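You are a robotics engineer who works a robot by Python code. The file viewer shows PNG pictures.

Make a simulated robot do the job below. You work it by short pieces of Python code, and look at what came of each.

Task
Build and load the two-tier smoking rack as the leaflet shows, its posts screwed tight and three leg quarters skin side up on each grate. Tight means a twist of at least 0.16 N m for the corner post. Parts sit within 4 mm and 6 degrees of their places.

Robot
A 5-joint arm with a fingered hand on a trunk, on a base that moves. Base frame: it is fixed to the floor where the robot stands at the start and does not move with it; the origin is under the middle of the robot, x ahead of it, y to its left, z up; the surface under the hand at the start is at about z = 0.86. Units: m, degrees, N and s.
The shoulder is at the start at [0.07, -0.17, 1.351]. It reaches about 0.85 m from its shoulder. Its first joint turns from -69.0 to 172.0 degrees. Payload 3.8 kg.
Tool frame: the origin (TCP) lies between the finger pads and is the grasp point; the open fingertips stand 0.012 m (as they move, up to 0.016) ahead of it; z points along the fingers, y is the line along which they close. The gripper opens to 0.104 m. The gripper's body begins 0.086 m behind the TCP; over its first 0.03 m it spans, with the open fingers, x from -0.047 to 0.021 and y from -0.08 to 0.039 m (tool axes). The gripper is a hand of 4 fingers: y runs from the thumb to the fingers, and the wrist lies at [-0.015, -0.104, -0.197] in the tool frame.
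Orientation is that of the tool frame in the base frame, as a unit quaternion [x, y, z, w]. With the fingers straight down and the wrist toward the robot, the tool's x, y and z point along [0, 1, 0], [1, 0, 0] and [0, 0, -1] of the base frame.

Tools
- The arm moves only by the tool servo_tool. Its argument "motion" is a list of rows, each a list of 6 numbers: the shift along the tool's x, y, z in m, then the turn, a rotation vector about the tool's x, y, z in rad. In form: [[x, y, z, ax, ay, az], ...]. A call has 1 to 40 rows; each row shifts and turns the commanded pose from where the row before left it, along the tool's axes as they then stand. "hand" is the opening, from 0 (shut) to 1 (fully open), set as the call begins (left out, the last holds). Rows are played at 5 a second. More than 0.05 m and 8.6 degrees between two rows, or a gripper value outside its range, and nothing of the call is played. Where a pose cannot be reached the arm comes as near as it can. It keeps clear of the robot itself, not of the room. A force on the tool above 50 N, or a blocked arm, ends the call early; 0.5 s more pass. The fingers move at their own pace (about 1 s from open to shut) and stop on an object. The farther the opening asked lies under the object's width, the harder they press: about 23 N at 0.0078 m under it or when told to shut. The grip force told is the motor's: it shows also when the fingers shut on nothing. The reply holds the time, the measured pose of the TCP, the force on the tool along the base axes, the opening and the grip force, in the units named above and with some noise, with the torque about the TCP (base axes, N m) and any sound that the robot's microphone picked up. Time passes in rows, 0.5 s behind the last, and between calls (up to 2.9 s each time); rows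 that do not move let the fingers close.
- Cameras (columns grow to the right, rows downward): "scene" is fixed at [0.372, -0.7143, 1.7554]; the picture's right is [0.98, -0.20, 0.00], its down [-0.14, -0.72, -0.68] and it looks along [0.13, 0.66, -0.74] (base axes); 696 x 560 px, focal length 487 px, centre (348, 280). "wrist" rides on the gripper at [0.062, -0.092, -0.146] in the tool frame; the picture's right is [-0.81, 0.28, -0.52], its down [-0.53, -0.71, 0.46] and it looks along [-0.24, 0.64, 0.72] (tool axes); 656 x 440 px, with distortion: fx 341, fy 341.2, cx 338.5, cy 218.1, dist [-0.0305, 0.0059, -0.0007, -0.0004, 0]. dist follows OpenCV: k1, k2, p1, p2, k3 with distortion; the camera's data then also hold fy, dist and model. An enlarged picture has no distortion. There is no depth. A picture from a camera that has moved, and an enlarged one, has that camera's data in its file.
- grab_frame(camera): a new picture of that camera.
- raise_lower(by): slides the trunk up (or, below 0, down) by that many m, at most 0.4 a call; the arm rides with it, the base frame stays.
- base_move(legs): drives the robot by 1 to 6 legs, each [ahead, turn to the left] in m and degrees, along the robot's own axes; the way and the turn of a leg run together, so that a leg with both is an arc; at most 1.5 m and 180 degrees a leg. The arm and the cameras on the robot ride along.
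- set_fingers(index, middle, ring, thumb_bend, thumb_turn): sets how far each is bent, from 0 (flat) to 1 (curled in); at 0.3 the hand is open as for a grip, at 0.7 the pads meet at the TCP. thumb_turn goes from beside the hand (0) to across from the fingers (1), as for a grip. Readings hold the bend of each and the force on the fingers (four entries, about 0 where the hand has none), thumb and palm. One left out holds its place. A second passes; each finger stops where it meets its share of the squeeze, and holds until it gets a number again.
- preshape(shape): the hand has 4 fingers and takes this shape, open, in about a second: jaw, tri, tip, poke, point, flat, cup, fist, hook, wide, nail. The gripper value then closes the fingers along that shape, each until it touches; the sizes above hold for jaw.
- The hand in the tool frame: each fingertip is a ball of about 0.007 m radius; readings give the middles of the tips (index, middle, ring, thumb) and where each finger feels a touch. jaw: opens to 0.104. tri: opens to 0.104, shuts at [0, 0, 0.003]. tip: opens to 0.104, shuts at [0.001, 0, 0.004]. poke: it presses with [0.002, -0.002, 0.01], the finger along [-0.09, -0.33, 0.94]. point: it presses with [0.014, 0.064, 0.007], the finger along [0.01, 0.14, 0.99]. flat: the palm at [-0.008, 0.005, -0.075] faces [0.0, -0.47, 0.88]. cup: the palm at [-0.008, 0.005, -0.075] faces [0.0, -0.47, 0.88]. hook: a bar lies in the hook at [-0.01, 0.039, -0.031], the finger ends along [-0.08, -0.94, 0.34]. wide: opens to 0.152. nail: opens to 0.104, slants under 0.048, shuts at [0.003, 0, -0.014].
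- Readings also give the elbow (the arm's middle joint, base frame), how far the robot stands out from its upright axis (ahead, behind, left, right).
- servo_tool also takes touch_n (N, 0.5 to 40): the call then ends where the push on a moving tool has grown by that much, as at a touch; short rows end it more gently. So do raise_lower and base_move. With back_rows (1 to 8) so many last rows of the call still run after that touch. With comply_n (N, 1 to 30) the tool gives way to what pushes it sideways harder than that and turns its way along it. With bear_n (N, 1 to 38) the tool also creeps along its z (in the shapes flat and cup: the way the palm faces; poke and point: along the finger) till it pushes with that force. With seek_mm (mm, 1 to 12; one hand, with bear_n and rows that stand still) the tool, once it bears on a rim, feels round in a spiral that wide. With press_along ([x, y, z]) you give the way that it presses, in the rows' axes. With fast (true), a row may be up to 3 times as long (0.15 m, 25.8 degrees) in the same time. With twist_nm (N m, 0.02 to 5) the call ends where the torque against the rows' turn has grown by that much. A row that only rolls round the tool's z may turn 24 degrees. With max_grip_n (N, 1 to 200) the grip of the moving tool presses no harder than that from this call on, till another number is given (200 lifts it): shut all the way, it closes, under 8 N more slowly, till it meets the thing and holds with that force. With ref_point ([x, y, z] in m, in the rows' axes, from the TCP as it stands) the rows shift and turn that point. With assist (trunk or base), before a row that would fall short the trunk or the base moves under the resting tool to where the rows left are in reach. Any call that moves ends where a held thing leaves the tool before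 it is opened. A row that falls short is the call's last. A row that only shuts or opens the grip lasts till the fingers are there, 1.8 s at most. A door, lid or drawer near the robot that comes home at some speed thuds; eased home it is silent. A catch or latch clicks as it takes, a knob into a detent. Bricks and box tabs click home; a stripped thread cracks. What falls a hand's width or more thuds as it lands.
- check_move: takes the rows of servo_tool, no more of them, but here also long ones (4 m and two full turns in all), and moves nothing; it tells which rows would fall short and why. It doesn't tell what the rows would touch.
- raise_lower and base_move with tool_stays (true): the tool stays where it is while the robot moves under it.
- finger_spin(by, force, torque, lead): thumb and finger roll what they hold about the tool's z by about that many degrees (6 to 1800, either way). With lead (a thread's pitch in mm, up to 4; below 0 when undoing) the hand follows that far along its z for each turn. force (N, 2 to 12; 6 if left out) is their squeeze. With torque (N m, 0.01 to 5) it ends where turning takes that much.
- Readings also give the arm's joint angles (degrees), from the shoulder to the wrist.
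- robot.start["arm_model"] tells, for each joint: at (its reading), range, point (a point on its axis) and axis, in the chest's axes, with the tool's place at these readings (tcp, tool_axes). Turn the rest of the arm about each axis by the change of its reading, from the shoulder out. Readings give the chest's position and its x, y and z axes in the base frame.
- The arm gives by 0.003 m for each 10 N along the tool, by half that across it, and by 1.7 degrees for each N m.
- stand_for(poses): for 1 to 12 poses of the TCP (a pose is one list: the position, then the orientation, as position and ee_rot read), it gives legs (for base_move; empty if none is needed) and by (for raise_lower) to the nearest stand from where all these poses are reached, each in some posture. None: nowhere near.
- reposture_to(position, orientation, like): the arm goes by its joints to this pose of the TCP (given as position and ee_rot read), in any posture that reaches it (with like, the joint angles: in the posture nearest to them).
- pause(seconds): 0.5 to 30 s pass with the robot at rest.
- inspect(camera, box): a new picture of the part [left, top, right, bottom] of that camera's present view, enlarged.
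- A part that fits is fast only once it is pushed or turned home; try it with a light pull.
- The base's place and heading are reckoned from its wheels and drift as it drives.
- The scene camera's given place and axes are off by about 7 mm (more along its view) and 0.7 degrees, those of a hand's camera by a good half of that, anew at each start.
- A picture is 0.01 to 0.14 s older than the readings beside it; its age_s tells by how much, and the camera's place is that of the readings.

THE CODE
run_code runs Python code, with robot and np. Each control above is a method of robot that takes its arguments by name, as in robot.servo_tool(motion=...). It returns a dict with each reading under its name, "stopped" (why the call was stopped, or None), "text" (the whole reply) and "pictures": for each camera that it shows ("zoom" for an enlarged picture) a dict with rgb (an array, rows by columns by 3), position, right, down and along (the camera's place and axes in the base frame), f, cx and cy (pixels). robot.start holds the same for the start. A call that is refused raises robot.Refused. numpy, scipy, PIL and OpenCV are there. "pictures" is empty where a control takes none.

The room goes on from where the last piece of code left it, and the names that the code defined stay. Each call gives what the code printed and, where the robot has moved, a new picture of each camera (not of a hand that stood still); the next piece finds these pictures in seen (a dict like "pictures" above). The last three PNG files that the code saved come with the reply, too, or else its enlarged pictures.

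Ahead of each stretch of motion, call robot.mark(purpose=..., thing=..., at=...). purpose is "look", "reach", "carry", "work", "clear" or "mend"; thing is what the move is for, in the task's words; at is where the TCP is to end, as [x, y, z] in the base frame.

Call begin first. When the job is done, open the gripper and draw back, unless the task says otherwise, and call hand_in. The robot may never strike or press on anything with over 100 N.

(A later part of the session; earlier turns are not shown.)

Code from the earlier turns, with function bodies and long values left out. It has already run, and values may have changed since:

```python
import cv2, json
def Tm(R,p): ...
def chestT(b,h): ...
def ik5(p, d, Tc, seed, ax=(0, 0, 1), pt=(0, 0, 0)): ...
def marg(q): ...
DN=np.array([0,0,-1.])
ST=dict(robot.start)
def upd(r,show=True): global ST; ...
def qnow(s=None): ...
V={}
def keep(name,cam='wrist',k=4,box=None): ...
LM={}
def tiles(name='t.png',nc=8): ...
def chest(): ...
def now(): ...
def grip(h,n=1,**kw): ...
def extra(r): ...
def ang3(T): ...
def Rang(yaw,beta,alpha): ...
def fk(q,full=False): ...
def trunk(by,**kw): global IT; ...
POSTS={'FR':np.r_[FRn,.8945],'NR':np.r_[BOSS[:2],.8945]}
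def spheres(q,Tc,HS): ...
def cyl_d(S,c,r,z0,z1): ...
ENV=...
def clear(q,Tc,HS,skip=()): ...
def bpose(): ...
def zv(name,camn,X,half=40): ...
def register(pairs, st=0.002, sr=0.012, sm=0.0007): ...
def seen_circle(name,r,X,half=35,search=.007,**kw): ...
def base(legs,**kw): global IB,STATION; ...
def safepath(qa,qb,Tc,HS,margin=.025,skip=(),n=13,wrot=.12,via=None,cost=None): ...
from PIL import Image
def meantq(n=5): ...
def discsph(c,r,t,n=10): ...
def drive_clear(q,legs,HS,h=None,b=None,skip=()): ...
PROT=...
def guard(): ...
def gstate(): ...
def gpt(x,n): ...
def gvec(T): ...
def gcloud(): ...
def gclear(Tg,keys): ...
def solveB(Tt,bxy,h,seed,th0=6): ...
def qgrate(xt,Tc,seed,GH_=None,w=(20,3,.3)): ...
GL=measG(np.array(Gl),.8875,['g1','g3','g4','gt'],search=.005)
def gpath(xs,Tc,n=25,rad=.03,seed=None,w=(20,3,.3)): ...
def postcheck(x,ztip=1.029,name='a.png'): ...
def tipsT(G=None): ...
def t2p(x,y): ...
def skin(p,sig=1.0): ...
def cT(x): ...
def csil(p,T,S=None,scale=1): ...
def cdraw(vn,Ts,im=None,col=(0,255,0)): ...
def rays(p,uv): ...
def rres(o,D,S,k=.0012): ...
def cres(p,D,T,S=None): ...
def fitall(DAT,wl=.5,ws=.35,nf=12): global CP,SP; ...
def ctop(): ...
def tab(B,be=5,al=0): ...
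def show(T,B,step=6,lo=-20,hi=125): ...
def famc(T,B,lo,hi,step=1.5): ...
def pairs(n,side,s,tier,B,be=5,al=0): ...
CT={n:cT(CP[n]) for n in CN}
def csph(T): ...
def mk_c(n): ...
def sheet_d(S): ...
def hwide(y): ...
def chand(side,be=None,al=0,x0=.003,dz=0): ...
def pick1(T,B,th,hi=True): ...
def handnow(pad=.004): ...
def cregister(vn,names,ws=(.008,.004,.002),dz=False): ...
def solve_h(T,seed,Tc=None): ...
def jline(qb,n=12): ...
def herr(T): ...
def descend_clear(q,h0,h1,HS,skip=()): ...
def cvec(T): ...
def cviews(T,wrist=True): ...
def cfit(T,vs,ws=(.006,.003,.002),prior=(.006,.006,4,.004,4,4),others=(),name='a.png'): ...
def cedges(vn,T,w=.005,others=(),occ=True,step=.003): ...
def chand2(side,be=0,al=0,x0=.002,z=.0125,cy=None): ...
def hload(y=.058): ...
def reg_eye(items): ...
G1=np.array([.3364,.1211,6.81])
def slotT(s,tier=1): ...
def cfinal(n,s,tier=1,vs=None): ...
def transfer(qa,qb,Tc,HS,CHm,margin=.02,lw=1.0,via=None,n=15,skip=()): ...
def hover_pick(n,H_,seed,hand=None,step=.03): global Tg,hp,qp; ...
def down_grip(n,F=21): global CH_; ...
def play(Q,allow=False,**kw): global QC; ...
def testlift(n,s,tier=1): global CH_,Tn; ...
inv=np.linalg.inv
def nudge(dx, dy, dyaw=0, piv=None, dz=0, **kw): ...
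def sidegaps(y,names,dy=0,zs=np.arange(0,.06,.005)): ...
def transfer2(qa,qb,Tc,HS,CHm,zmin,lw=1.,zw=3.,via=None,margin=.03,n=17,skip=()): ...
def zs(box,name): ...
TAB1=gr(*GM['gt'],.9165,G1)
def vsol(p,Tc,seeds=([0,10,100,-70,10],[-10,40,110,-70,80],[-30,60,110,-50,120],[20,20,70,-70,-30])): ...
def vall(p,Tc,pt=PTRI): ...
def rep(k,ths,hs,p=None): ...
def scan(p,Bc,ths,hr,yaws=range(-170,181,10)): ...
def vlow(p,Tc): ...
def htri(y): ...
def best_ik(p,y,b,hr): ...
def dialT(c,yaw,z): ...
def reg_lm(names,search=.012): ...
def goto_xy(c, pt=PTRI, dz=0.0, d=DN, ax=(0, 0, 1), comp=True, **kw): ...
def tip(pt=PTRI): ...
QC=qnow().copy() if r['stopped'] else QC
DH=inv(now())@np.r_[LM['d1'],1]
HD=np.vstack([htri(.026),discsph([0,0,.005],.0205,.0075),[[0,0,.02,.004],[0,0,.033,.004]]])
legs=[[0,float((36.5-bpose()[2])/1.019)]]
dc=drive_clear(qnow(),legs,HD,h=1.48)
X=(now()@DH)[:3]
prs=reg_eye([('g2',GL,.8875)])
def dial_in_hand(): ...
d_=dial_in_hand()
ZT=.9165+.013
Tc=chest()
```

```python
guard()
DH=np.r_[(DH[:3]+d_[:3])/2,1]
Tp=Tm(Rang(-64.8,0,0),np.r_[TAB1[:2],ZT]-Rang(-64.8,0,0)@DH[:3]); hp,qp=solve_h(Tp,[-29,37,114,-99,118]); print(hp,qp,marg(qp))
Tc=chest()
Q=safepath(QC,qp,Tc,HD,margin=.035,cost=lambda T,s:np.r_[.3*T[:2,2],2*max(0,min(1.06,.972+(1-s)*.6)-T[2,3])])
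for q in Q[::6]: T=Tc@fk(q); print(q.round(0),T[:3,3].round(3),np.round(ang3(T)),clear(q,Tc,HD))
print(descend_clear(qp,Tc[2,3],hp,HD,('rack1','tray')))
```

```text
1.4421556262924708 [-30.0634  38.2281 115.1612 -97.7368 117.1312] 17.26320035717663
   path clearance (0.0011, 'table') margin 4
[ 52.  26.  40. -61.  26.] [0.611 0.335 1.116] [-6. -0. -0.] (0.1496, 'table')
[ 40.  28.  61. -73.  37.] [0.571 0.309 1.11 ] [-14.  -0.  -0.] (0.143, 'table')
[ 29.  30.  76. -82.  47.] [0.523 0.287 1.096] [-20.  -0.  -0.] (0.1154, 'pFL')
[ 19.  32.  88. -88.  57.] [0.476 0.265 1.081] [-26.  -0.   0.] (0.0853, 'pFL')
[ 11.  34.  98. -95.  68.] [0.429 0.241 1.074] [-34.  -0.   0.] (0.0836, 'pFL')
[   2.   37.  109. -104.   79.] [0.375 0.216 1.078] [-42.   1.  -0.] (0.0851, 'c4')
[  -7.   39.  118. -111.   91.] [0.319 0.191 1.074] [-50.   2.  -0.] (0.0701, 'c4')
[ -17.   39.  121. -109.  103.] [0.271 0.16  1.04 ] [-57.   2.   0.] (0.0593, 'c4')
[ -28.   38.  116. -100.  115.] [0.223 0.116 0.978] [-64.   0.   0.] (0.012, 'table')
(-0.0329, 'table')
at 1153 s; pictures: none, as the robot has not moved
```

```python
S=spheres(qp,chest(),HD); d=ENV['table'](S); i=d.argmin(); print(i,len(HD),S[i],d[i]); print(HD[-16:].round(3))
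```

```text
50 51 [0.2131 0.1073 0.9346 0.004 ] 0.0010739178471308487
[[-0.015 -0.104 -0.197  0.052]
 [ 0.062 -0.092 -0.146  0.028]
 [ 0.045 -0.092 -0.16   0.018]
 [ 0.013  0.     0.005  0.008]
 [ 0.011  0.008  0.005  0.008]
 [ 0.004  0.012  0.005  0.008]
 [-0.004  0.012  0.005  0.008]
 [-0.011  0.008  0.005  0.008]
 [-0.013  0.     0.005  0.008]
 [-0.011 -0.008  0.005  0.008]
 [-0.004 -0.012  0.005  0.008]
 [ 0.004 -0.012  0.005  0.008]
 [ 0.011 -0.008  0.005  0.008]
 [ 0.     0.     0.005  0.008]
 [ 0.     0.     0.02   0.004]
 [ 0.     0.     0.033  0.004]]
at 1153 s; pictures: none, as the robot has not moved
```

```python
print(PROT.keys())
ZD1=.9165+.013; ZT=.861; PROT['ZT']=ZT
Q=safepath(QC,qp,Tc,HD,margin=.035,cost=lambda T,s:np.r_[.3*T[:2,2],2*max(0,min(1.05,.972+(1-s)*.4)-T[2,3])])
for q in Q[::6]: T=Tc@fk(q); print(q.round(0),T[:3,3].round(3),np.round(ang3(T)),clear(q,Tc,HD))
print(descend_clear(qp,Tc[2,3],hp,HD,('rack1','tray')))
```

```text
dict_keys(['T0', 'q0', 'PT', 'AX', 'KK', 'K2', 'RNG', 'JI', 'MOUNT0', 'S0', 'W0', 'TC', 'TY', 'DN', 'SH', 'L1', 'L2', 'a1', 'a2', 'At', 'Wt', 'SEEDS', 'STD', 'PM', 'PIN'])
   path clearance (0.0136, 'rack1') margin 8
[ 52.  26.  40. -61.  26.] [0.611 0.335 1.116] [-6. -0. -0.] (0.1646, 'wall')
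[ 40.  28.  60. -72.  37.] [0.572 0.308 1.105] [-13.  -0.  -0.] (0.1557, 'pFL')
[ 28.  30.  75. -80.  47.] [0.524 0.285 1.09 ] [-20.  -0.  -0.] (0.1142, 'pFL')
[ 19.  32.  87. -86.  58.] [0.477 0.261 1.073] [-27.  -0.   0.] (0.0852, 'pFL')
[ 10.  34.  97. -93.  68.] [0.429 0.235 1.064] [-34.  -0.   0.] (0.0844, 'pFL')
[   1.   37.  107. -100.   80.] [0.377 0.21  1.061] [-42.   0.  -0.] (0.0692, 'c4')
[  -8.   39.  115. -106.   92.] [0.323 0.184 1.052] [-50.   1.  -0.] (0.0512, 'c4')
[ -18.   39.  118. -106.  104.] [0.273 0.154 1.023] [-57.   1.   0.] (0.0432, 'c1')
[-28.  38. 116. -99. 115.] [0.222 0.115 0.976] [-64.   0.   0.] (0.0218, 'rack1')
(0.0268, 'c1')
at 1153 s; pictures: none, as the robot has not moved
```

```python
guard()
r=play(Q,step=.03,ang=6,hold=1,free=False); gstate()
d_=dial_in_hand()
X=(now()@DH)[:3]; print((X-[*TAB1[:2],ZD1])*1e3,ang3(now()))
prs=reg_eye([('gt',G1,.9165),('g3',G1,.9165),('g4',G1,.9165)])
zv('ds','scene',X+[0,0,-.02],20); Image.fromarray(np.clip(V['ds']['rgb'],0,255).astype(np.uint8)).save('a.png')
```

```text
t 1156.5 stop None p [0.2192, 0.098, 0.9693] yaw -66.5 zax [ 0.003 -0.004 -1.   ] F [0.4, 0.0, 0.2] Tq [0.01, -0.01, -0.01] w 0.0334 g 7.9 q [-30.0, 38.5, 0.0, 115.2, 0.0, -97.8, 117.1] chest [-0.2118, 0.3209, 1.4822]
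   rows 19 now [0.2143 0.1069 0.9692] err [-0.9 -0.9  1.6  3.7 -1.6  2.3] ['touch: [[0.0078, 0.0191, 0.0042], [-0.0068, 0.0185, 0.0041], -, [-0.0001, -0.0212, 0.0028]]']
   ff [4.4, 3.5, 0.0, 0.0, 7.7, 0.0] bend [0.57, 0.57, 1.0, 0.56, 1.0] cont [[-1.4, -4.2, 0.3], [2.6, -5.5, -0.4], None, [0.1, 5.0, 0.5]] F [0.24, -0.38, 2.44] Tq [0.01, -0.01, -0.01] ang [-64.7   0.2   0.1]
   dial in hand [ 0.1 -0.  -1.3]
[ 1.1682 -0.3862 40.9597] (np.float64(-64.66834017493879), np.float64(0.21109691064335118), np.float64(0.09072353710085543))
   gt [-1.3  0.9  0. ]
   g3 [-2.8  1.1  0. ]
   g4 [-1.7  2.7  0. ]
at 1157 s; pictures: scene, wrist, t.png, a.png
```

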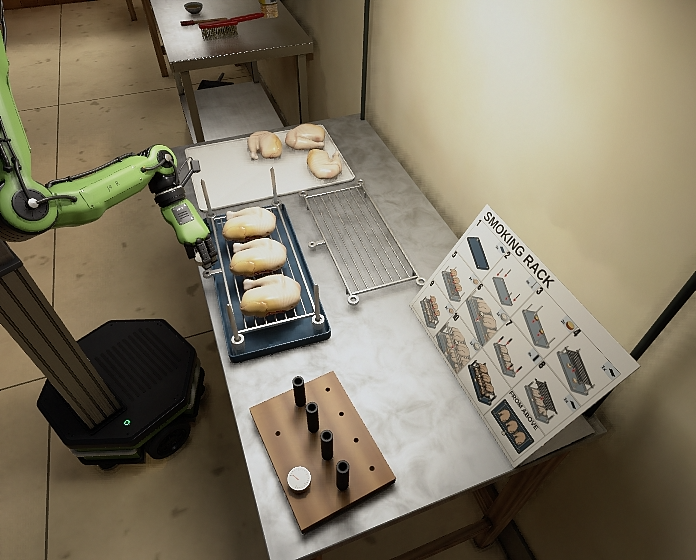

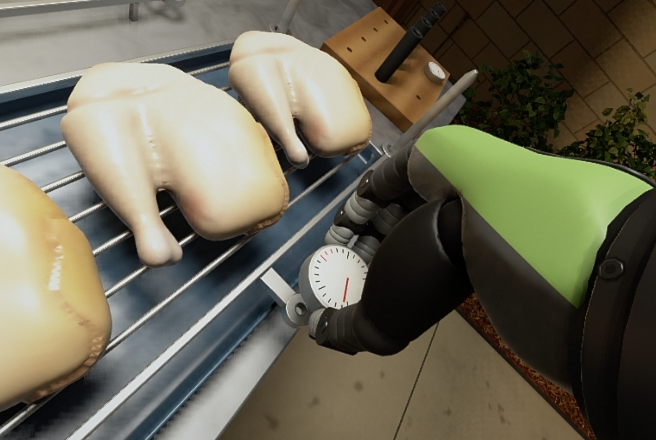

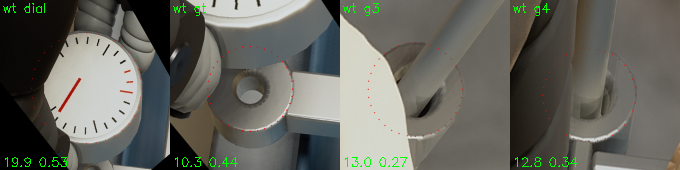

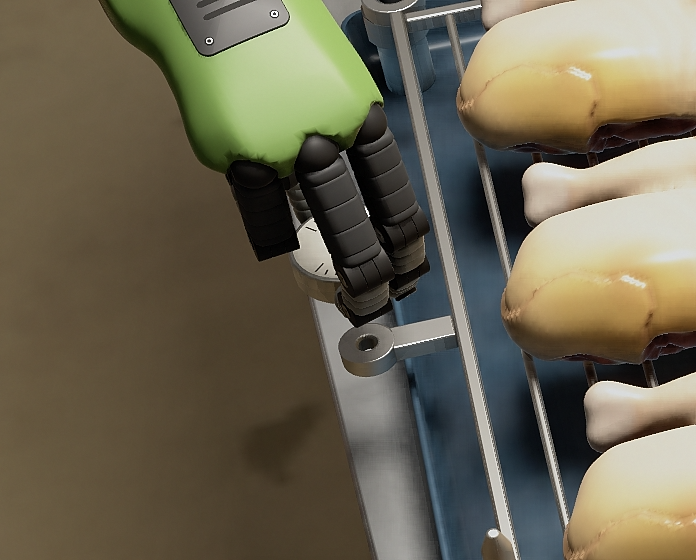

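```python
guard()
register(prs[:1],st=.003,sr=.003)
keep('wc','wrist',2)
for n,s in(('c1','M'),('c5','R')):
    zv('cs','scene',CT[n][:3,3]+[0,0,.025]); T=cfit(CT[n],['cs','wc'],ws=(.004,.002),prior=(.004,.004,3,.001,2,2),others=[CT[k] for k in CT if k!=n],name='c.png')
    print('   centre error',((T@[0,0,.025,1]-slotT(s)@[0,0,.025,1])[:3]*1e3).round(1))
DH=np.r_[(DH[:3]+d_[:3])/2,1]
r=goto_xy(TAB1,DH[:3],dz=0,step=.01)
r=trunk(-.012)
d_=dial_in_hand(); X=(now()@DH)[:3]; print((X-[*TAB1[:2],ZD1])*1e3,ang3(now()))
prs=reg_eye([('gt',G1,.9165)])
zv('ds','scene',X+[0,0,-.02],20); zv('dw','wrist',X+[0,0,-.02],60)
Image.fromarray(np.clip(np.hstack([cv2.resize(V['ds']['rgb'],(696,560)),cv2.resize(V['dw']['rgb'],(780,523))[:,:][np.r_[0:523,[522]*37]]]),0,255).astype(np.uint8)).save('a.png')
```

```text
registered [ 1.2  -0.79 -0.01] res [array([-0.1,  0. ])] base [-0.2216  0.3164 36.3289]
   chicken [ 0.3342  0.1225  6.826   0.9166 -0.2601  2.022 ] moved [-0.4 -0.5 -0.1  0.2  0.3 -0.1] n [104, 129] med 0.53
   centre error [-2.2  0.1 -0.7]
   chicken [ 0.352  -0.0024  6.1277  0.9161  0.1069  0.9704] moved [-0.1 -0.6 -0.7  0.6  0.1 -0.3] n [128, 105] med 0.56
   centre error [ 1.  -1.6 -1.2]
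t 1157.3 stop None p [0.2156, 0.0982, 0.969] yaw -68.0 zax [ 0.004 -0.001 -1.   ] F [0.7, -0.5, 0.4] Tq [0.0, -0.03, 0.04] w 0.0334 g 8.0 q [-29.6, 37.9, 0.0, 115.2, 0.0, -98.9, 118.0] chest [-0.2118, 0.3211, 1.4822]
   rows 3 now [0.2129 0.1074 0.9689] err [-1.7 -0.9  1.1  2.2 -2.5  3.6] ['touch: [[0.0066, 0.0187, 0.004], [-0.0069, 0.0187, 0.004], -, [0.0006, -0.021, 0.0026]]']
t 1158.2 stop None p [0.2157, 0.099, 0.9577] yaw -68.0 zax [ 0.005 -0.003 -1.   ] F [0.5, -0.1, -0.1] Tq [0.01, -0.02, -0.03] w 0.0334 g 7.4 q [-29.7, 37.9, 0.0, 115.3, 0.0, -99.0, 118.0] chest [-0.2117, 0.321, 1.4706]
   trunk ['touch: [[0.0064, 0.019, 0.0037], [-0.0072, 0.0191, 0.0043], -, [-0.0001, -0.0216, 0.0027]]']
   dial in hand [-0.1 -0.2 -1.3]
[-0.7559  0.3076 29.5874] (np.float64(-66.27901383267437), np.float64(0.15051150436559269), np.float64(0.0433128716260949))
   gt [-1.1 -0.5  0. ]
at 1158 s; pictures: scene, wrist, c.png, t.png, a.png
```

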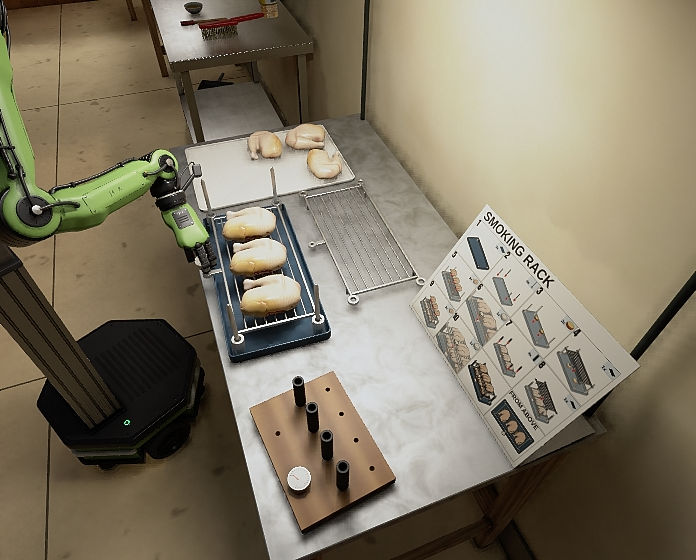

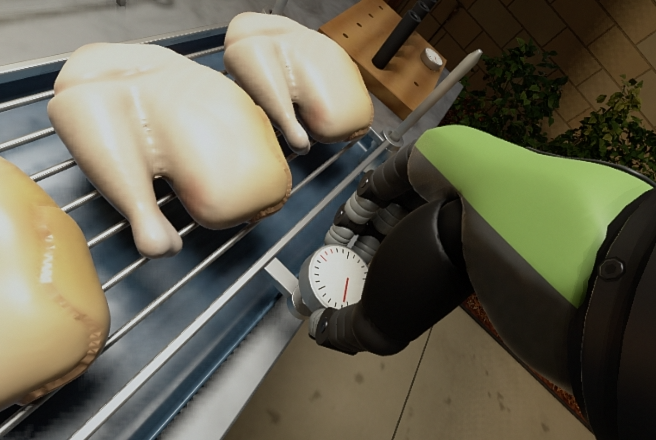

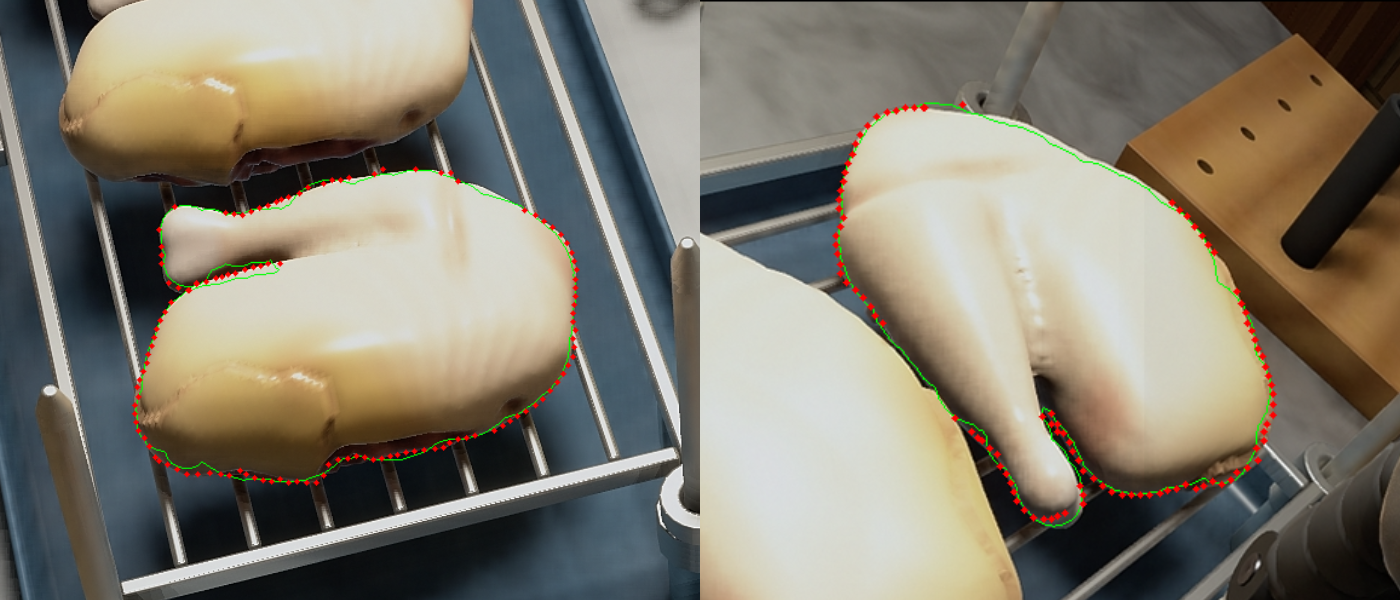

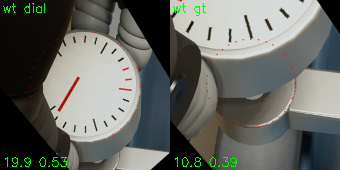

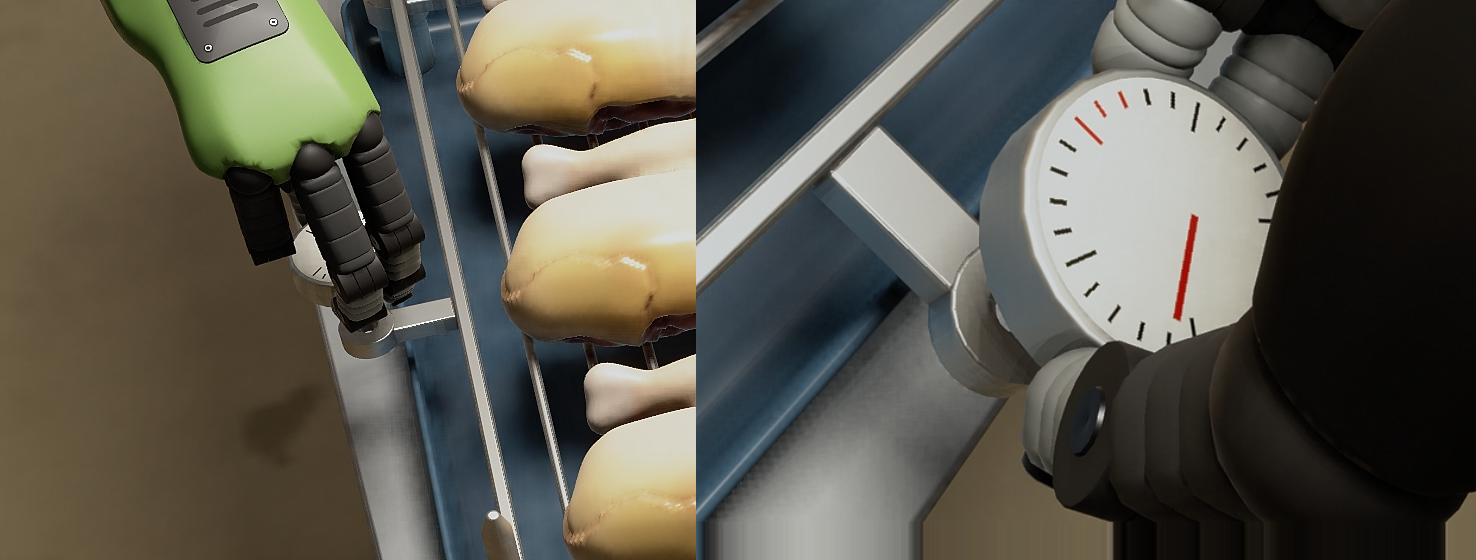

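```python
guard()
robot.mark(purpose='work',thing='dial thermometer',at=[float(TAB1[0]),float(TAB1[1]),.928])
r=trunk(-.032,touch_n=2); gstate()
X=(now()@DH)[:3]; print((X-[*TAB1[:2],ZD1])*1e3,ang3(now()))
d_=dial_in_hand()
zv('ds','scene',X+[0,0,-.01],20); zv('dw','wrist',X+[0,0,-.01],60)
def side2(a='ds',b='dw'): Image.fromarray(np.clip(np.hstack([cv2.resize(V[a]['rgb'],(622,500)),cv2.resize(V[b]['rgb'],(745,500))]),0,255).astype(np.uint8)).save('a.png')
side2()
```

```text
t 1160.1 stop the force on the tool changed by as much as was asked; the commanded pose is now the measured one p [0.2162, 0.0984, 0.9385] yaw -68.0 zax [ 0.005 -0.003 -1.   ] F [1.2, -1.3, 0.6] Tq [0.0, -0.05, 0.03] w 0.0339 g 8.0 q [-29.5, 38.0, 0.0, 115.1, 0.0, -98.9, 118.0] chest [-0.2115, 0.3214, 1.452]
   trunk ['touch: [[0.006, 0.0201, 0.0036], [-0.007, 0.0203, 0.0042], -, [-0.0013, -0.021, 0.0041]]', 'stopped: the force on the tool changed by as much as was asked; the commanded pose is now the measured one']
   ff [5.9, 4.6, 0.0, 0.0, 7.3, 0.0] bend [0.57, 0.57, 1.0, 0.56, 1.0] cont [[-2.1, -5.3, -0.5], [2.4, -3.7, -0.3], None, [-1.1, 5.2, 1.8]] F [0.24, -0.38, 2.44] Tq [0.0, -0.05, 0.03] ang [-66.3   0.2   0.2]
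[ 1.3353  0.2649 11.1806] (np.float64(-66.28559987506574), np.float64(0.23782709851194409), np.float64(0.18750126223926605))
   dial in hand [-0.5 -0.2 -1.3]
at 1160 s; pictures: scene, wrist, a.png
```

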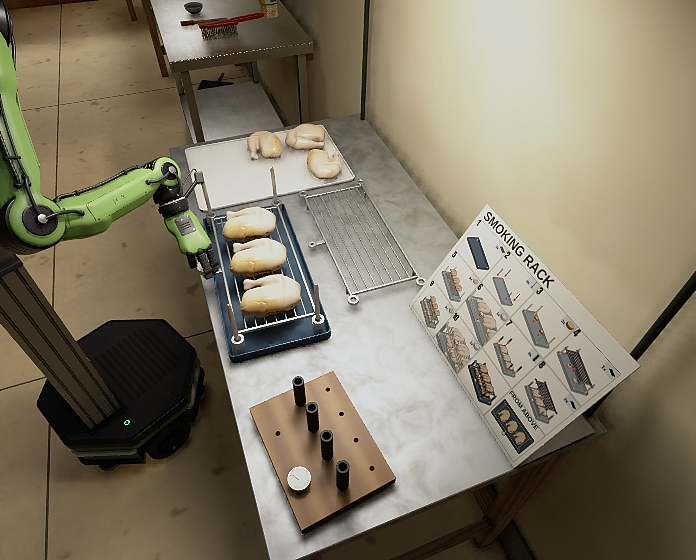

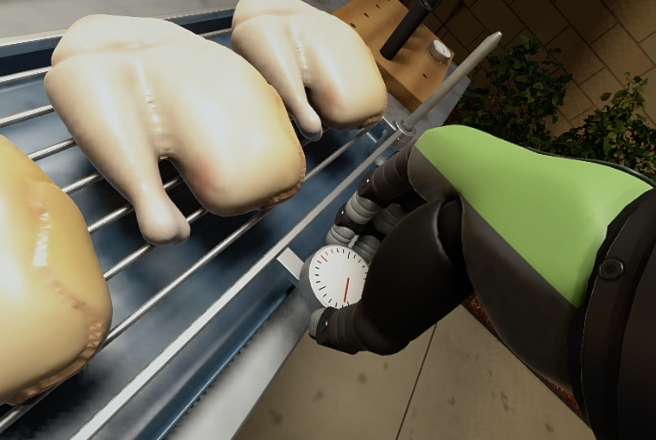

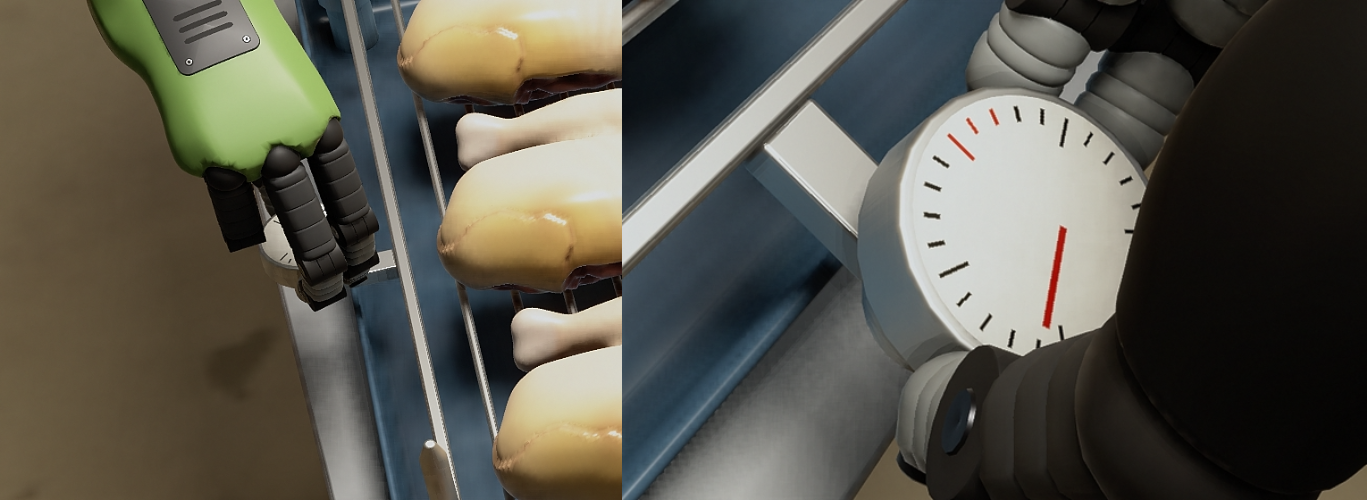

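```python
QC=qnow().copy()
m=meantq(1); print(ST['mean force'])
```

```text
1160.7 [ 0.7  -1.3  -0.6  -0.02 -0.02 -0.04] [0. 0. 0. 0. 0. 0.] ['mean force: [1.05, -1.42, -0.26]', 'touch: [[0.0069, 0.0194, 0.005], [-0.0062, 0.0198, 0.0041], -, [0.0002, -0.0209, 0.0038]]']
[1.05, -1.42, -0.26]
at 1161 s; pictures: scene, wrist
```

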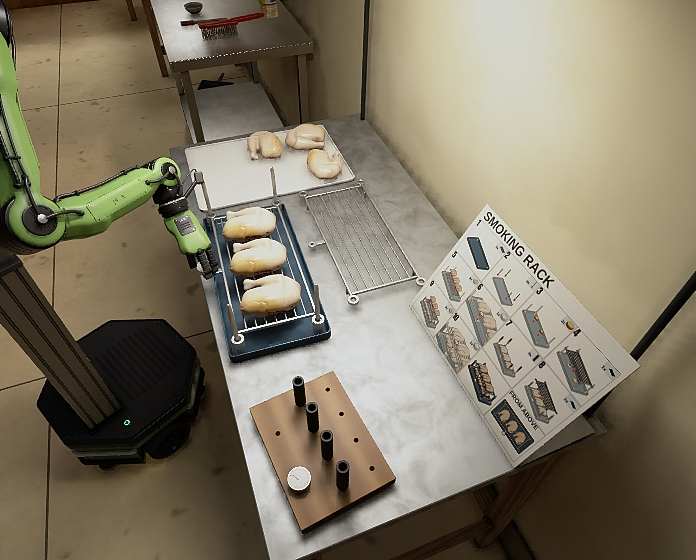

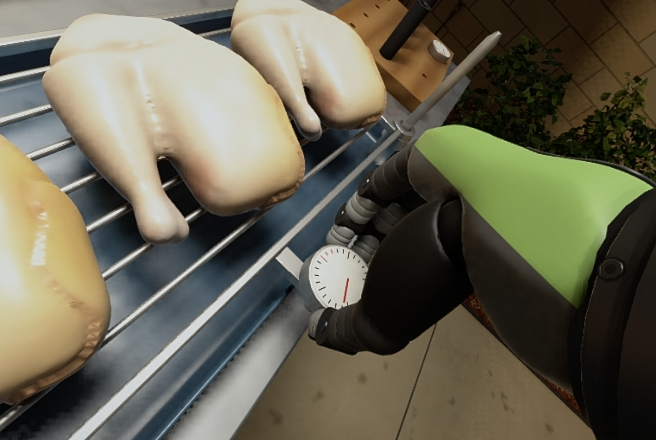

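```python
guard()
r=trunk(-.014,touch_n=4); gstate(); QC=qnow().copy()
X=(now()@DH)[:3]; print((X-[*TAB1[:2],ZD1])*1e3,ang3(now()))
zv('ds','scene',X+[0,0,-.01],20); zv('dw','wrist',X+[0,0,-.01],60); side2()
```

```text
t 1161.9 stop the force on the tool changed by as much as was asked; the commanded pose is now the measured one p [0.2159, 0.0979, 0.9328] yaw -68.0 zax [ 0.003 -0.007 -1.   ] F [-0.1, -0.8, -2.1] Tq [-0.03, -0.02, -0.02] w 0.0339 g 8.4 q [-29.8, 38.3, 0.0, 115.8, 0.0, -99.5, 118.2] chest [-0.2108, 0.3214, 1.4429]
   trunk ['touch: [[0.0074, 0.0188, 0.0044], [-0.0062, 0.0197, 0.0039], -, [-0.0004, -0.0201, 0.0028]]', 'stopped: the force on the tool changed by as much as was asked; the commanded pose is now the measured one']
   ff [5.2, 4.7, 0.0, 0.1, 7.6, 0.0] bend [0.57, 0.57, 1.0, 0.56, 1.0] cont [[-1.1, -5.3, 1.5], [1.7, -4.6, -0.7], None, [-1.2, 6.2, -0.5]] F [1.05, -1.42, -0.26] Tq [-0.03, -0.02, -0.02] ang [-66.2   0.5   0.1]
[ 0.4104 -0.246   5.1861] (np.float64(-66.24150480663252), np.float64(0.5063887735173485), np.float64(0.14156436256989213))
at 1162 s; pictures: scene, wrist, a.png
```

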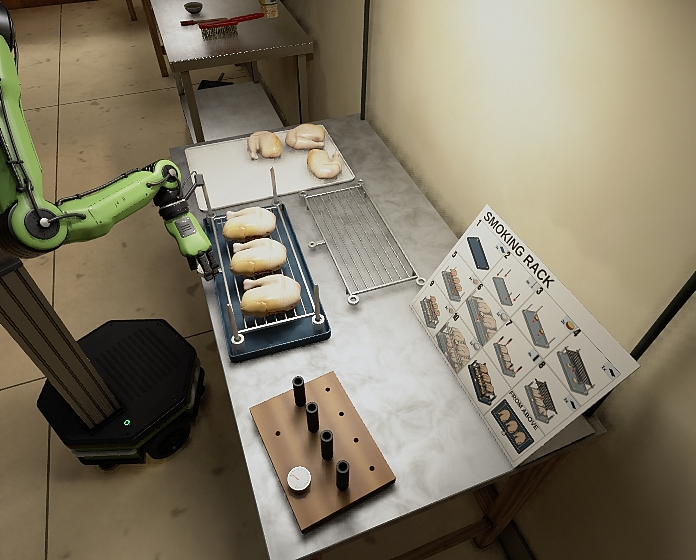

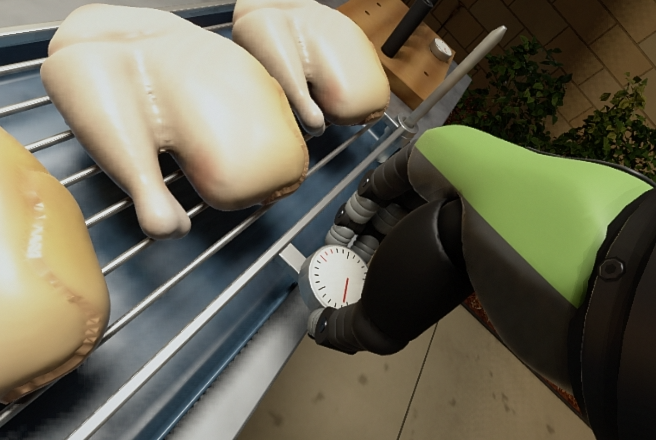

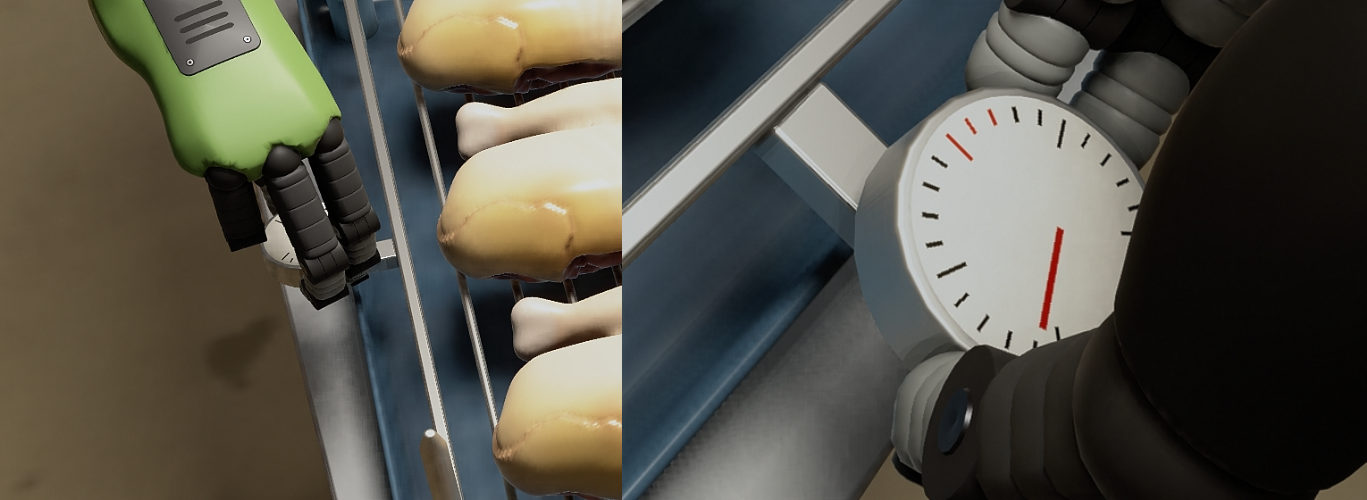

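```python
guard()
r=upd(robot.servo_tool(motion=[[0]*6]*8,hand=.2,max_grip_n=14,bear_n=7)); print(extra(r)); gstate(); QC=qnow().copy()
X=(now()@DH)[:3]; print((X-[*TAB1[:2],ZD1])*1e3,ang3(now()))
zv('ds','scene',X+[0,0,-.01],20); zv('dw','wrist',X+[0,0,-.01],60); side2()
```

```text
t 1163.6 stop None p [0.2177, 0.0989, 0.9316] yaw -68.0 zax [ 0.005 -0.003 -1.   ] F [0.3, -2.7, 6.2] Tq [-0.06, -0.03, -0.02] w 0.0346 g 13.6 q [-29.6, 38.1, 0.0, 115.3, 0.0, -99.1, 118.1] chest [-0.2123, 0.3206, 1.4418]
['mean force: [0.43, -1.86, 5.44]', 'touch: [[0.0072, 0.0201, 0.0041], [-0.0055, 0.0201, 0.0038], -, [0.0005, -0.021, 0.0029]]']
   ff [8.7, 8.5, 0.1, 0.1, 12.9, 0.0] bend [0.58, 0.57, 1.0, 0.56, 1.0] cont [[-0.5, -2.5, -0.2], [2.4, -4.2, -0.8], None, [-0.3, 5.3, -0.4]] F [0.43, -1.86, 5.44] Tq [-0.06, -0.03, -0.02] ang [-66.3   0.3   0.2]
[ 1.0647 -0.101   2.4765] (np.float64(-66.3149176959676), np.float64(0.3430650770196066), np.float64(0.1720984248637209))
at 1164 s; pictures: scene, wrist, a.png
```

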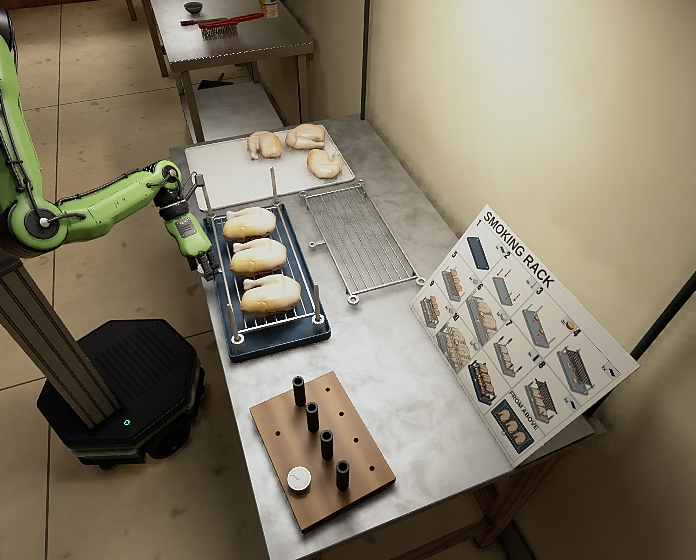

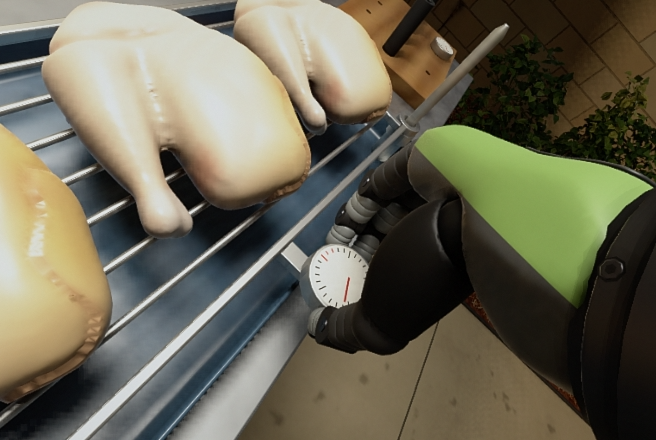

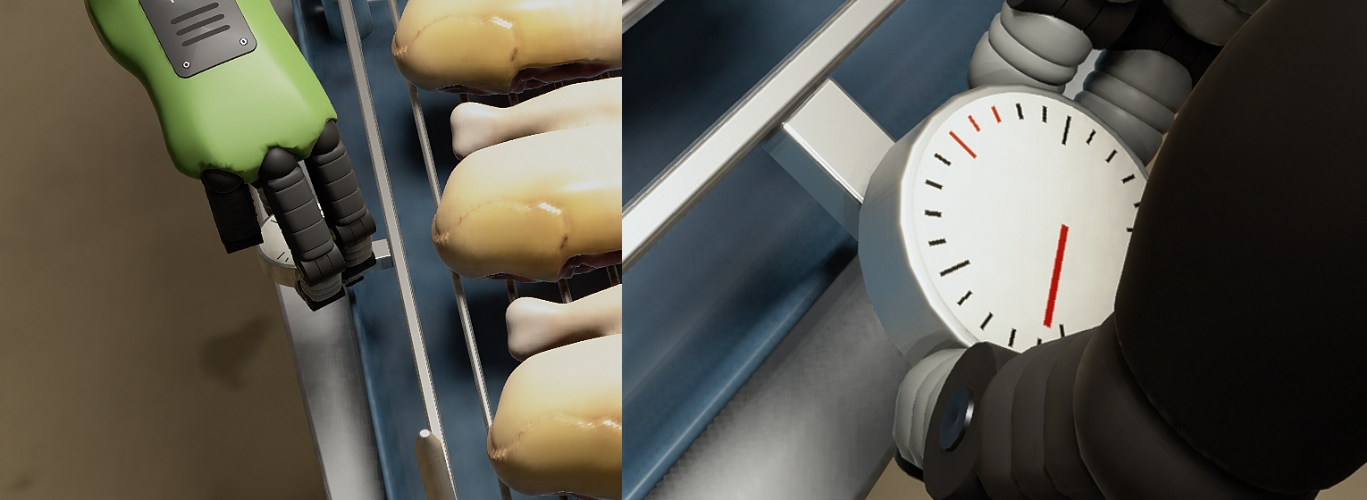

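```python
guard()
def relpos():
    # dial top against the rack, from the hand camera: tick marks give the dial, the near rail's tab gives the rack
    keep('wq','wrist',2); return V['wq']
pA=relpos(); zA=now()[2,3]
r=upd(robot.servo_tool(motion=[[0]*6]*8,hand=.2,max_grip_n=18,bear_n=11)); print(extra(r)); gstate(); QC=qnow().copy()
X=(now()@DH)[:3]; print((X-[*TAB1[:2],ZD1])*1e3,ang3(now()))
pB=relpos()
a=pA['rgb'][430:730,500:800]; b_=pB['rgb'][430:730,500:800]
Image.fromarray(cv2.resize(np.clip(np.hstack([a,b_,np.stack([a[...,1],b_[...,1],b_[...,1]],-1)]),0,255).astype(np.uint8),None,fx=1.6,fy=1.6,interpolation=cv2.INTER_CUBIC)).save('a.png')
```

```text
t 1164.9 stop None p [0.2162, 0.0982, 0.9284] yaw -67.9 zax [ 0.002 -0.002 -1.   ] F [0.0, -0.7, 6.1] Tq [0.0, 0.01, 0.05] w 0.0329 g 17.8 q [-29.5, 37.9, 0.0, 114.7, 0.0, -98.4, 117.8] chest [-0.2121, 0.3208, 1.4418]
['mean force: [0.36, -0.76, 6.29]', 'touch: [[0.0065, 0.0201, 0.0044], [-0.007, 0.0203, 0.0043], -, [-0.0007, -0.0208, 0.0028]]', "out of reach, approached as far as the arm can: row 5 (row 5: the arm can't take that pose from this posture; short by 0.0 m and 0.0 degrees)", 'heard: snap']
   ff [9.4, 9.1, 0.0, 0.1, 16.8, 0.0] bend [0.57, 0.57, 1.0, 0.56, 1.0] cont [[-2.6, -2.6, 0.6], [2.3, -4.3, 0.5], None, [-0.2, 4.2, 0.0]] F [0.36, -0.76, 6.29] Tq [0.0, 0.01, 0.05] ang [-66.1   0.1   0.1]
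[ 1.5098 -0.12   -0.7209] (np.float64(-66.12074386000586), np.float64(0.10800910347099307), np.float64(0.12250859993261738))
at 1165 s; pictures: scene, wrist, a.png
```

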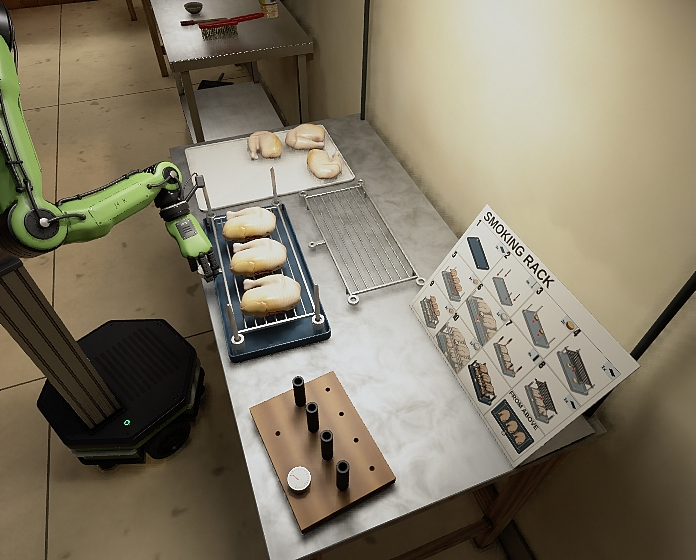

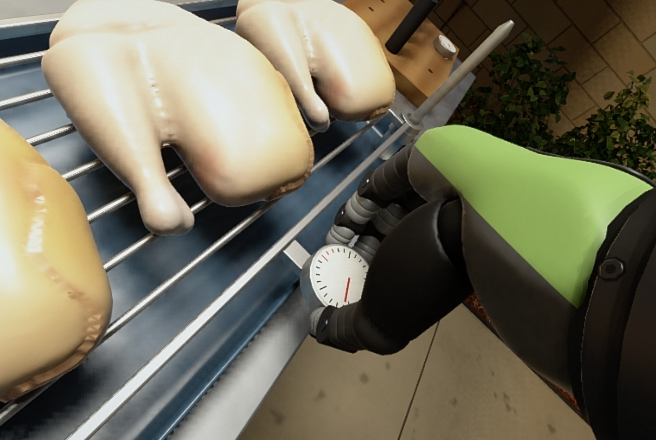

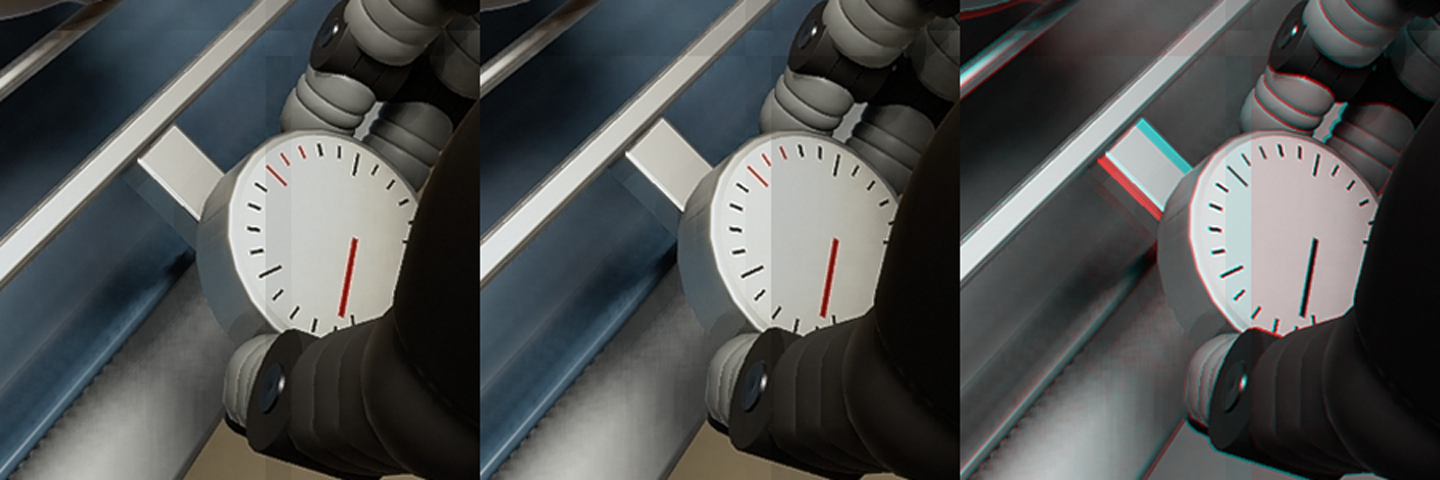

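```python
guard()
QC=qnow().copy()
r=trunk(.004,touch_n=8); gstate(); m=meantq(1)
X=(now()@DH)[:3]; print((X-[*TAB1[:2],ZD1])*1e3)
pC=relpos()
a=pB['rgb'][430:730,500:800]; b_=pC['rgb'][430:730,500:800]
Image.fromarray(cv2.resize(np.clip(np.hstack([a,b_,np.stack([a[...,1],b_[...,1],b_[...,1]],-1)]),0,255).astype(np.uint8),None,fx=1.6,fy=1.6,interpolation=cv2.INTER_CUBIC)).save('a.png')
```

```text
t 1165.7 stop None p [0.2177, 0.0969, 0.9285] yaw -67.9 zax [-0.002 -0.    -1.   ] F [-1.1, 2.4, -3.4] Tq [0.09, 0.0, 0.01] w 0.0318 g 18.1 q [-29.5, 37.7, 0.0, 114.2, 0.0, -97.9, 117.7] chest [-0.2105, 0.3224, 1.4471]
   trunk ['touch: [[0.0073, 0.0191, 0.0038], [-0.0065, 0.0187, 0.0041], -, [0.0001, -0.0212, 0.0034]]']
   ff [8.5, 7.4, 0.1, 0.1, 17.7, 0.0] bend [0.58, 0.58, 1.0, 0.56, 1.0] cont [[-1.8, -3.6, 0.0], [3.4, -3.8, 0.0], None, [0.3, 4.8, 0.5]] F [0.36, -0.76, 6.29] Tq [0.09, 0.0, 0.01] ang [-66.1  -0.1   0. ]
1166.2 [ 0.2   2.7  -4.3   0.03  0.01 -0.04] [0. 0. 0. 0. 0. 0.] ['mean force: [-0.4, 2.55, -4.04]', 'touch: [[0.0069, 0.0186, 0.0041], [-0.0066, 0.0183, 0.0037], -, [0.0, -0.021, 0.0033]]']
[ 0.4345 -0.9145  1.1554]
at 1166 s; pictures: scene, wrist, a.png
```

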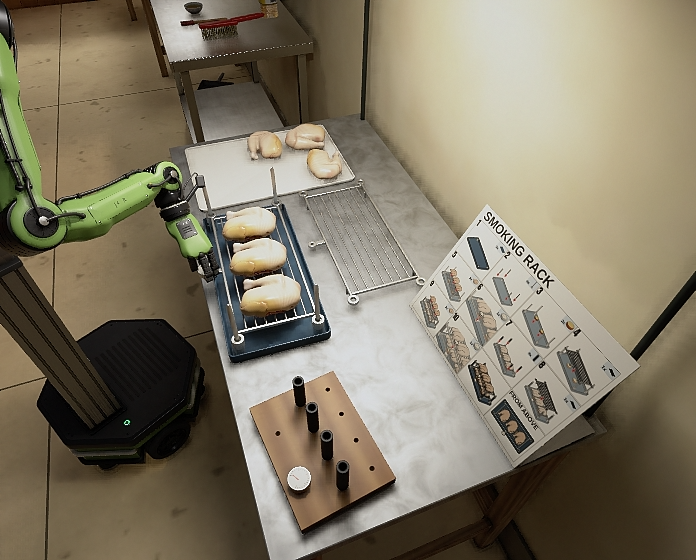

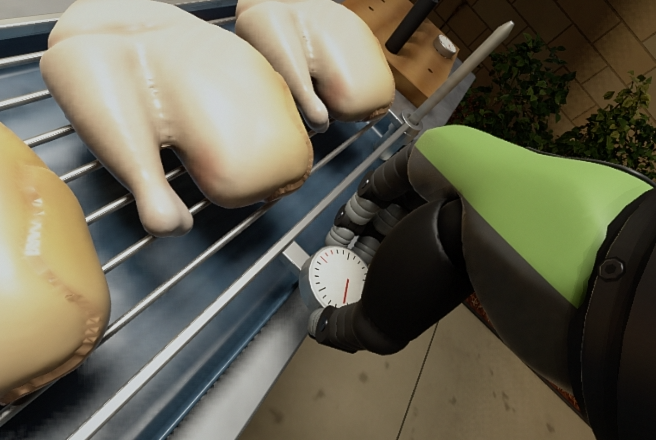

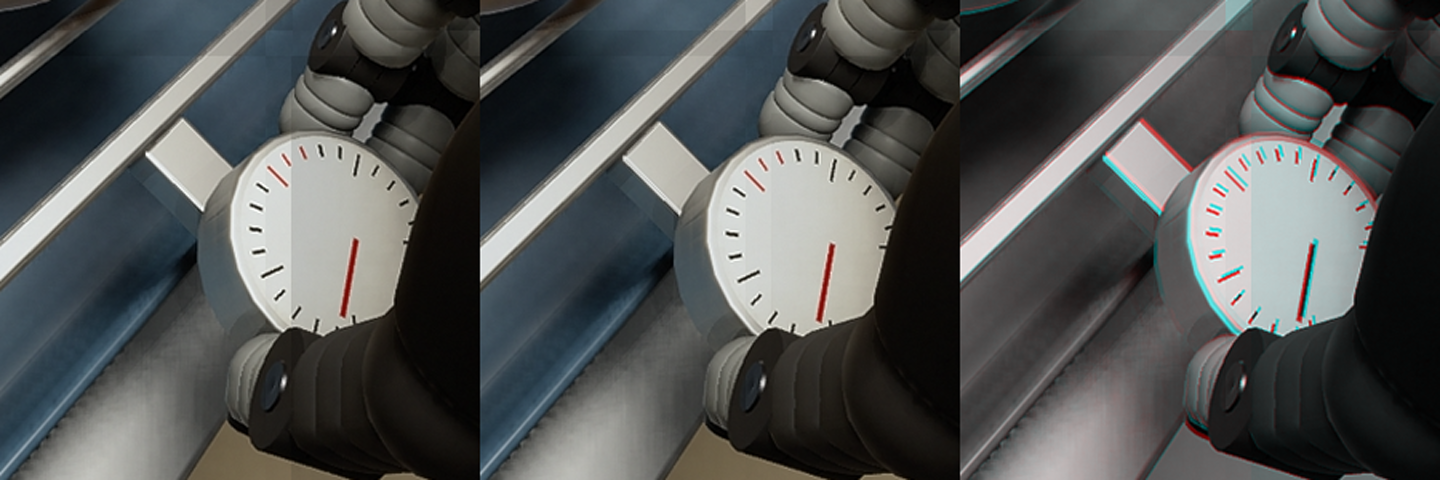

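```python
guard()
robot.mark(purpose='clear',thing='dial thermometer',at=(now()[:3,3]+[0,0,.04]).tolist())
r=grip(.5,n=2); gstate()
r=trunk(1.485-chest()[2,3])
c=seen_circle('dial',.0199,np.r_[TAB1[:2],ZD1],half=45,search=.004,rtol=.02); print((c-np.r_[TAB1[:2],ZD1])*1e3); tiles()
ENV['dial1']=lambda S:cyl_d(S,TAB1,.0205,.905,.93)
Bc=bpose()[:2]; print(Bc)
for k,p,hs in(('sl1',[*LM['sl1'][:2],.9424],(1.38,1.43,1.485)),('sl2',[*LM['sl2'][:2],.9424],(1.3,1.36,1.43)),('NL',[*POSTS['NL'][:2],1.097],(1.43,1.485)),('FL',[*POSTS['FL'][:2],1.097],(1.43,1.485))):
  for h in hs:
    s=''
    for th in range(8,29,3):
        q=vlow(p,chestT((*Bc,th),h))
        if q is not None and marg(q)>3: s+=f'{th}:{marg(q):.0f} '
    print('  ',k,h,s)
```

```text
t 1168.0 stop None p [0.2175, 0.0967, 0.9283] yaw -67.9 zax [-0.002 -0.    -1.   ] F [-1.1, -0.3, -0.4] Tq [-0.01, 0.01, 0.01] w 0.052 g 0.1 q [-29.4, 37.7, 0.0, 114.0, 0.0, -98.0, 117.6] chest [-0.2116, 0.3215, 1.4466]
    [0.1, 0.0, 0.0, 0.0, 0.1, 0.0] [[0.0094, 0.0336, 0.0043], [-0.0086, 0.0338, 0.0037], [-0.0252, -0.0076, -0.0566], [-0.0003, -0.0334, 0.0033]] ['mean force: [0.01, -0.05, -0.18]']
   ff [0.1, 0.0, 0.0, 0.0, 0.1, 0.0] bend [0.5, 0.5, 0.95, 0.5, 1.0] cont None F [0.01, -0.05, -0.18] Tq [-0.01, 0.01, 0.01] ang [-66.2   0.1  -0.2]
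t 1169.1 stop None p [0.2169, 0.0968, 0.9675] yaw -67.9 zax [-0.002  0.002 -1.   ] F [-0.5, 0.0, 0.7] Tq [0.02, 0.04, 0.0] w 0.052 g 0.0 q [-29.5, 37.6, 0.0, 114.1, 0.0, -97.9, 117.6] chest [-0.2117, 0.3211, 1.4855]
   trunk []
[-0.3125 -0.125   0.    ]
(np.float64(-0.22131991938104342), np.float64(0.3168350329929126))
   sl1 1.38 8:36 11:34 14:31 17:26 20:20 23:13 26:5 
   sl1 1.43 8:16 11:17 14:16 17:12 20:4 
   sl1 1.485 
   sl2 1.3 8:16 11:16 14:15 17:12 20:7 
   sl2 1.36 
   sl2 1.43 
   NL 1.43 8:6 11:10 14:9 17:7 20:5 23:3 
   NL 1.485 8:7 11:10 14:14 17:13 20:11 23:10 26:8 
   FL 1.43 8:13 11:16 14:20 17:23 20:22 23:21 26:19 
   FL 1.485 8:13 11:17 14:20 17:23 20:27 23:31 26:30
at 1169 s; pictures: scene, wrist, t.png
```

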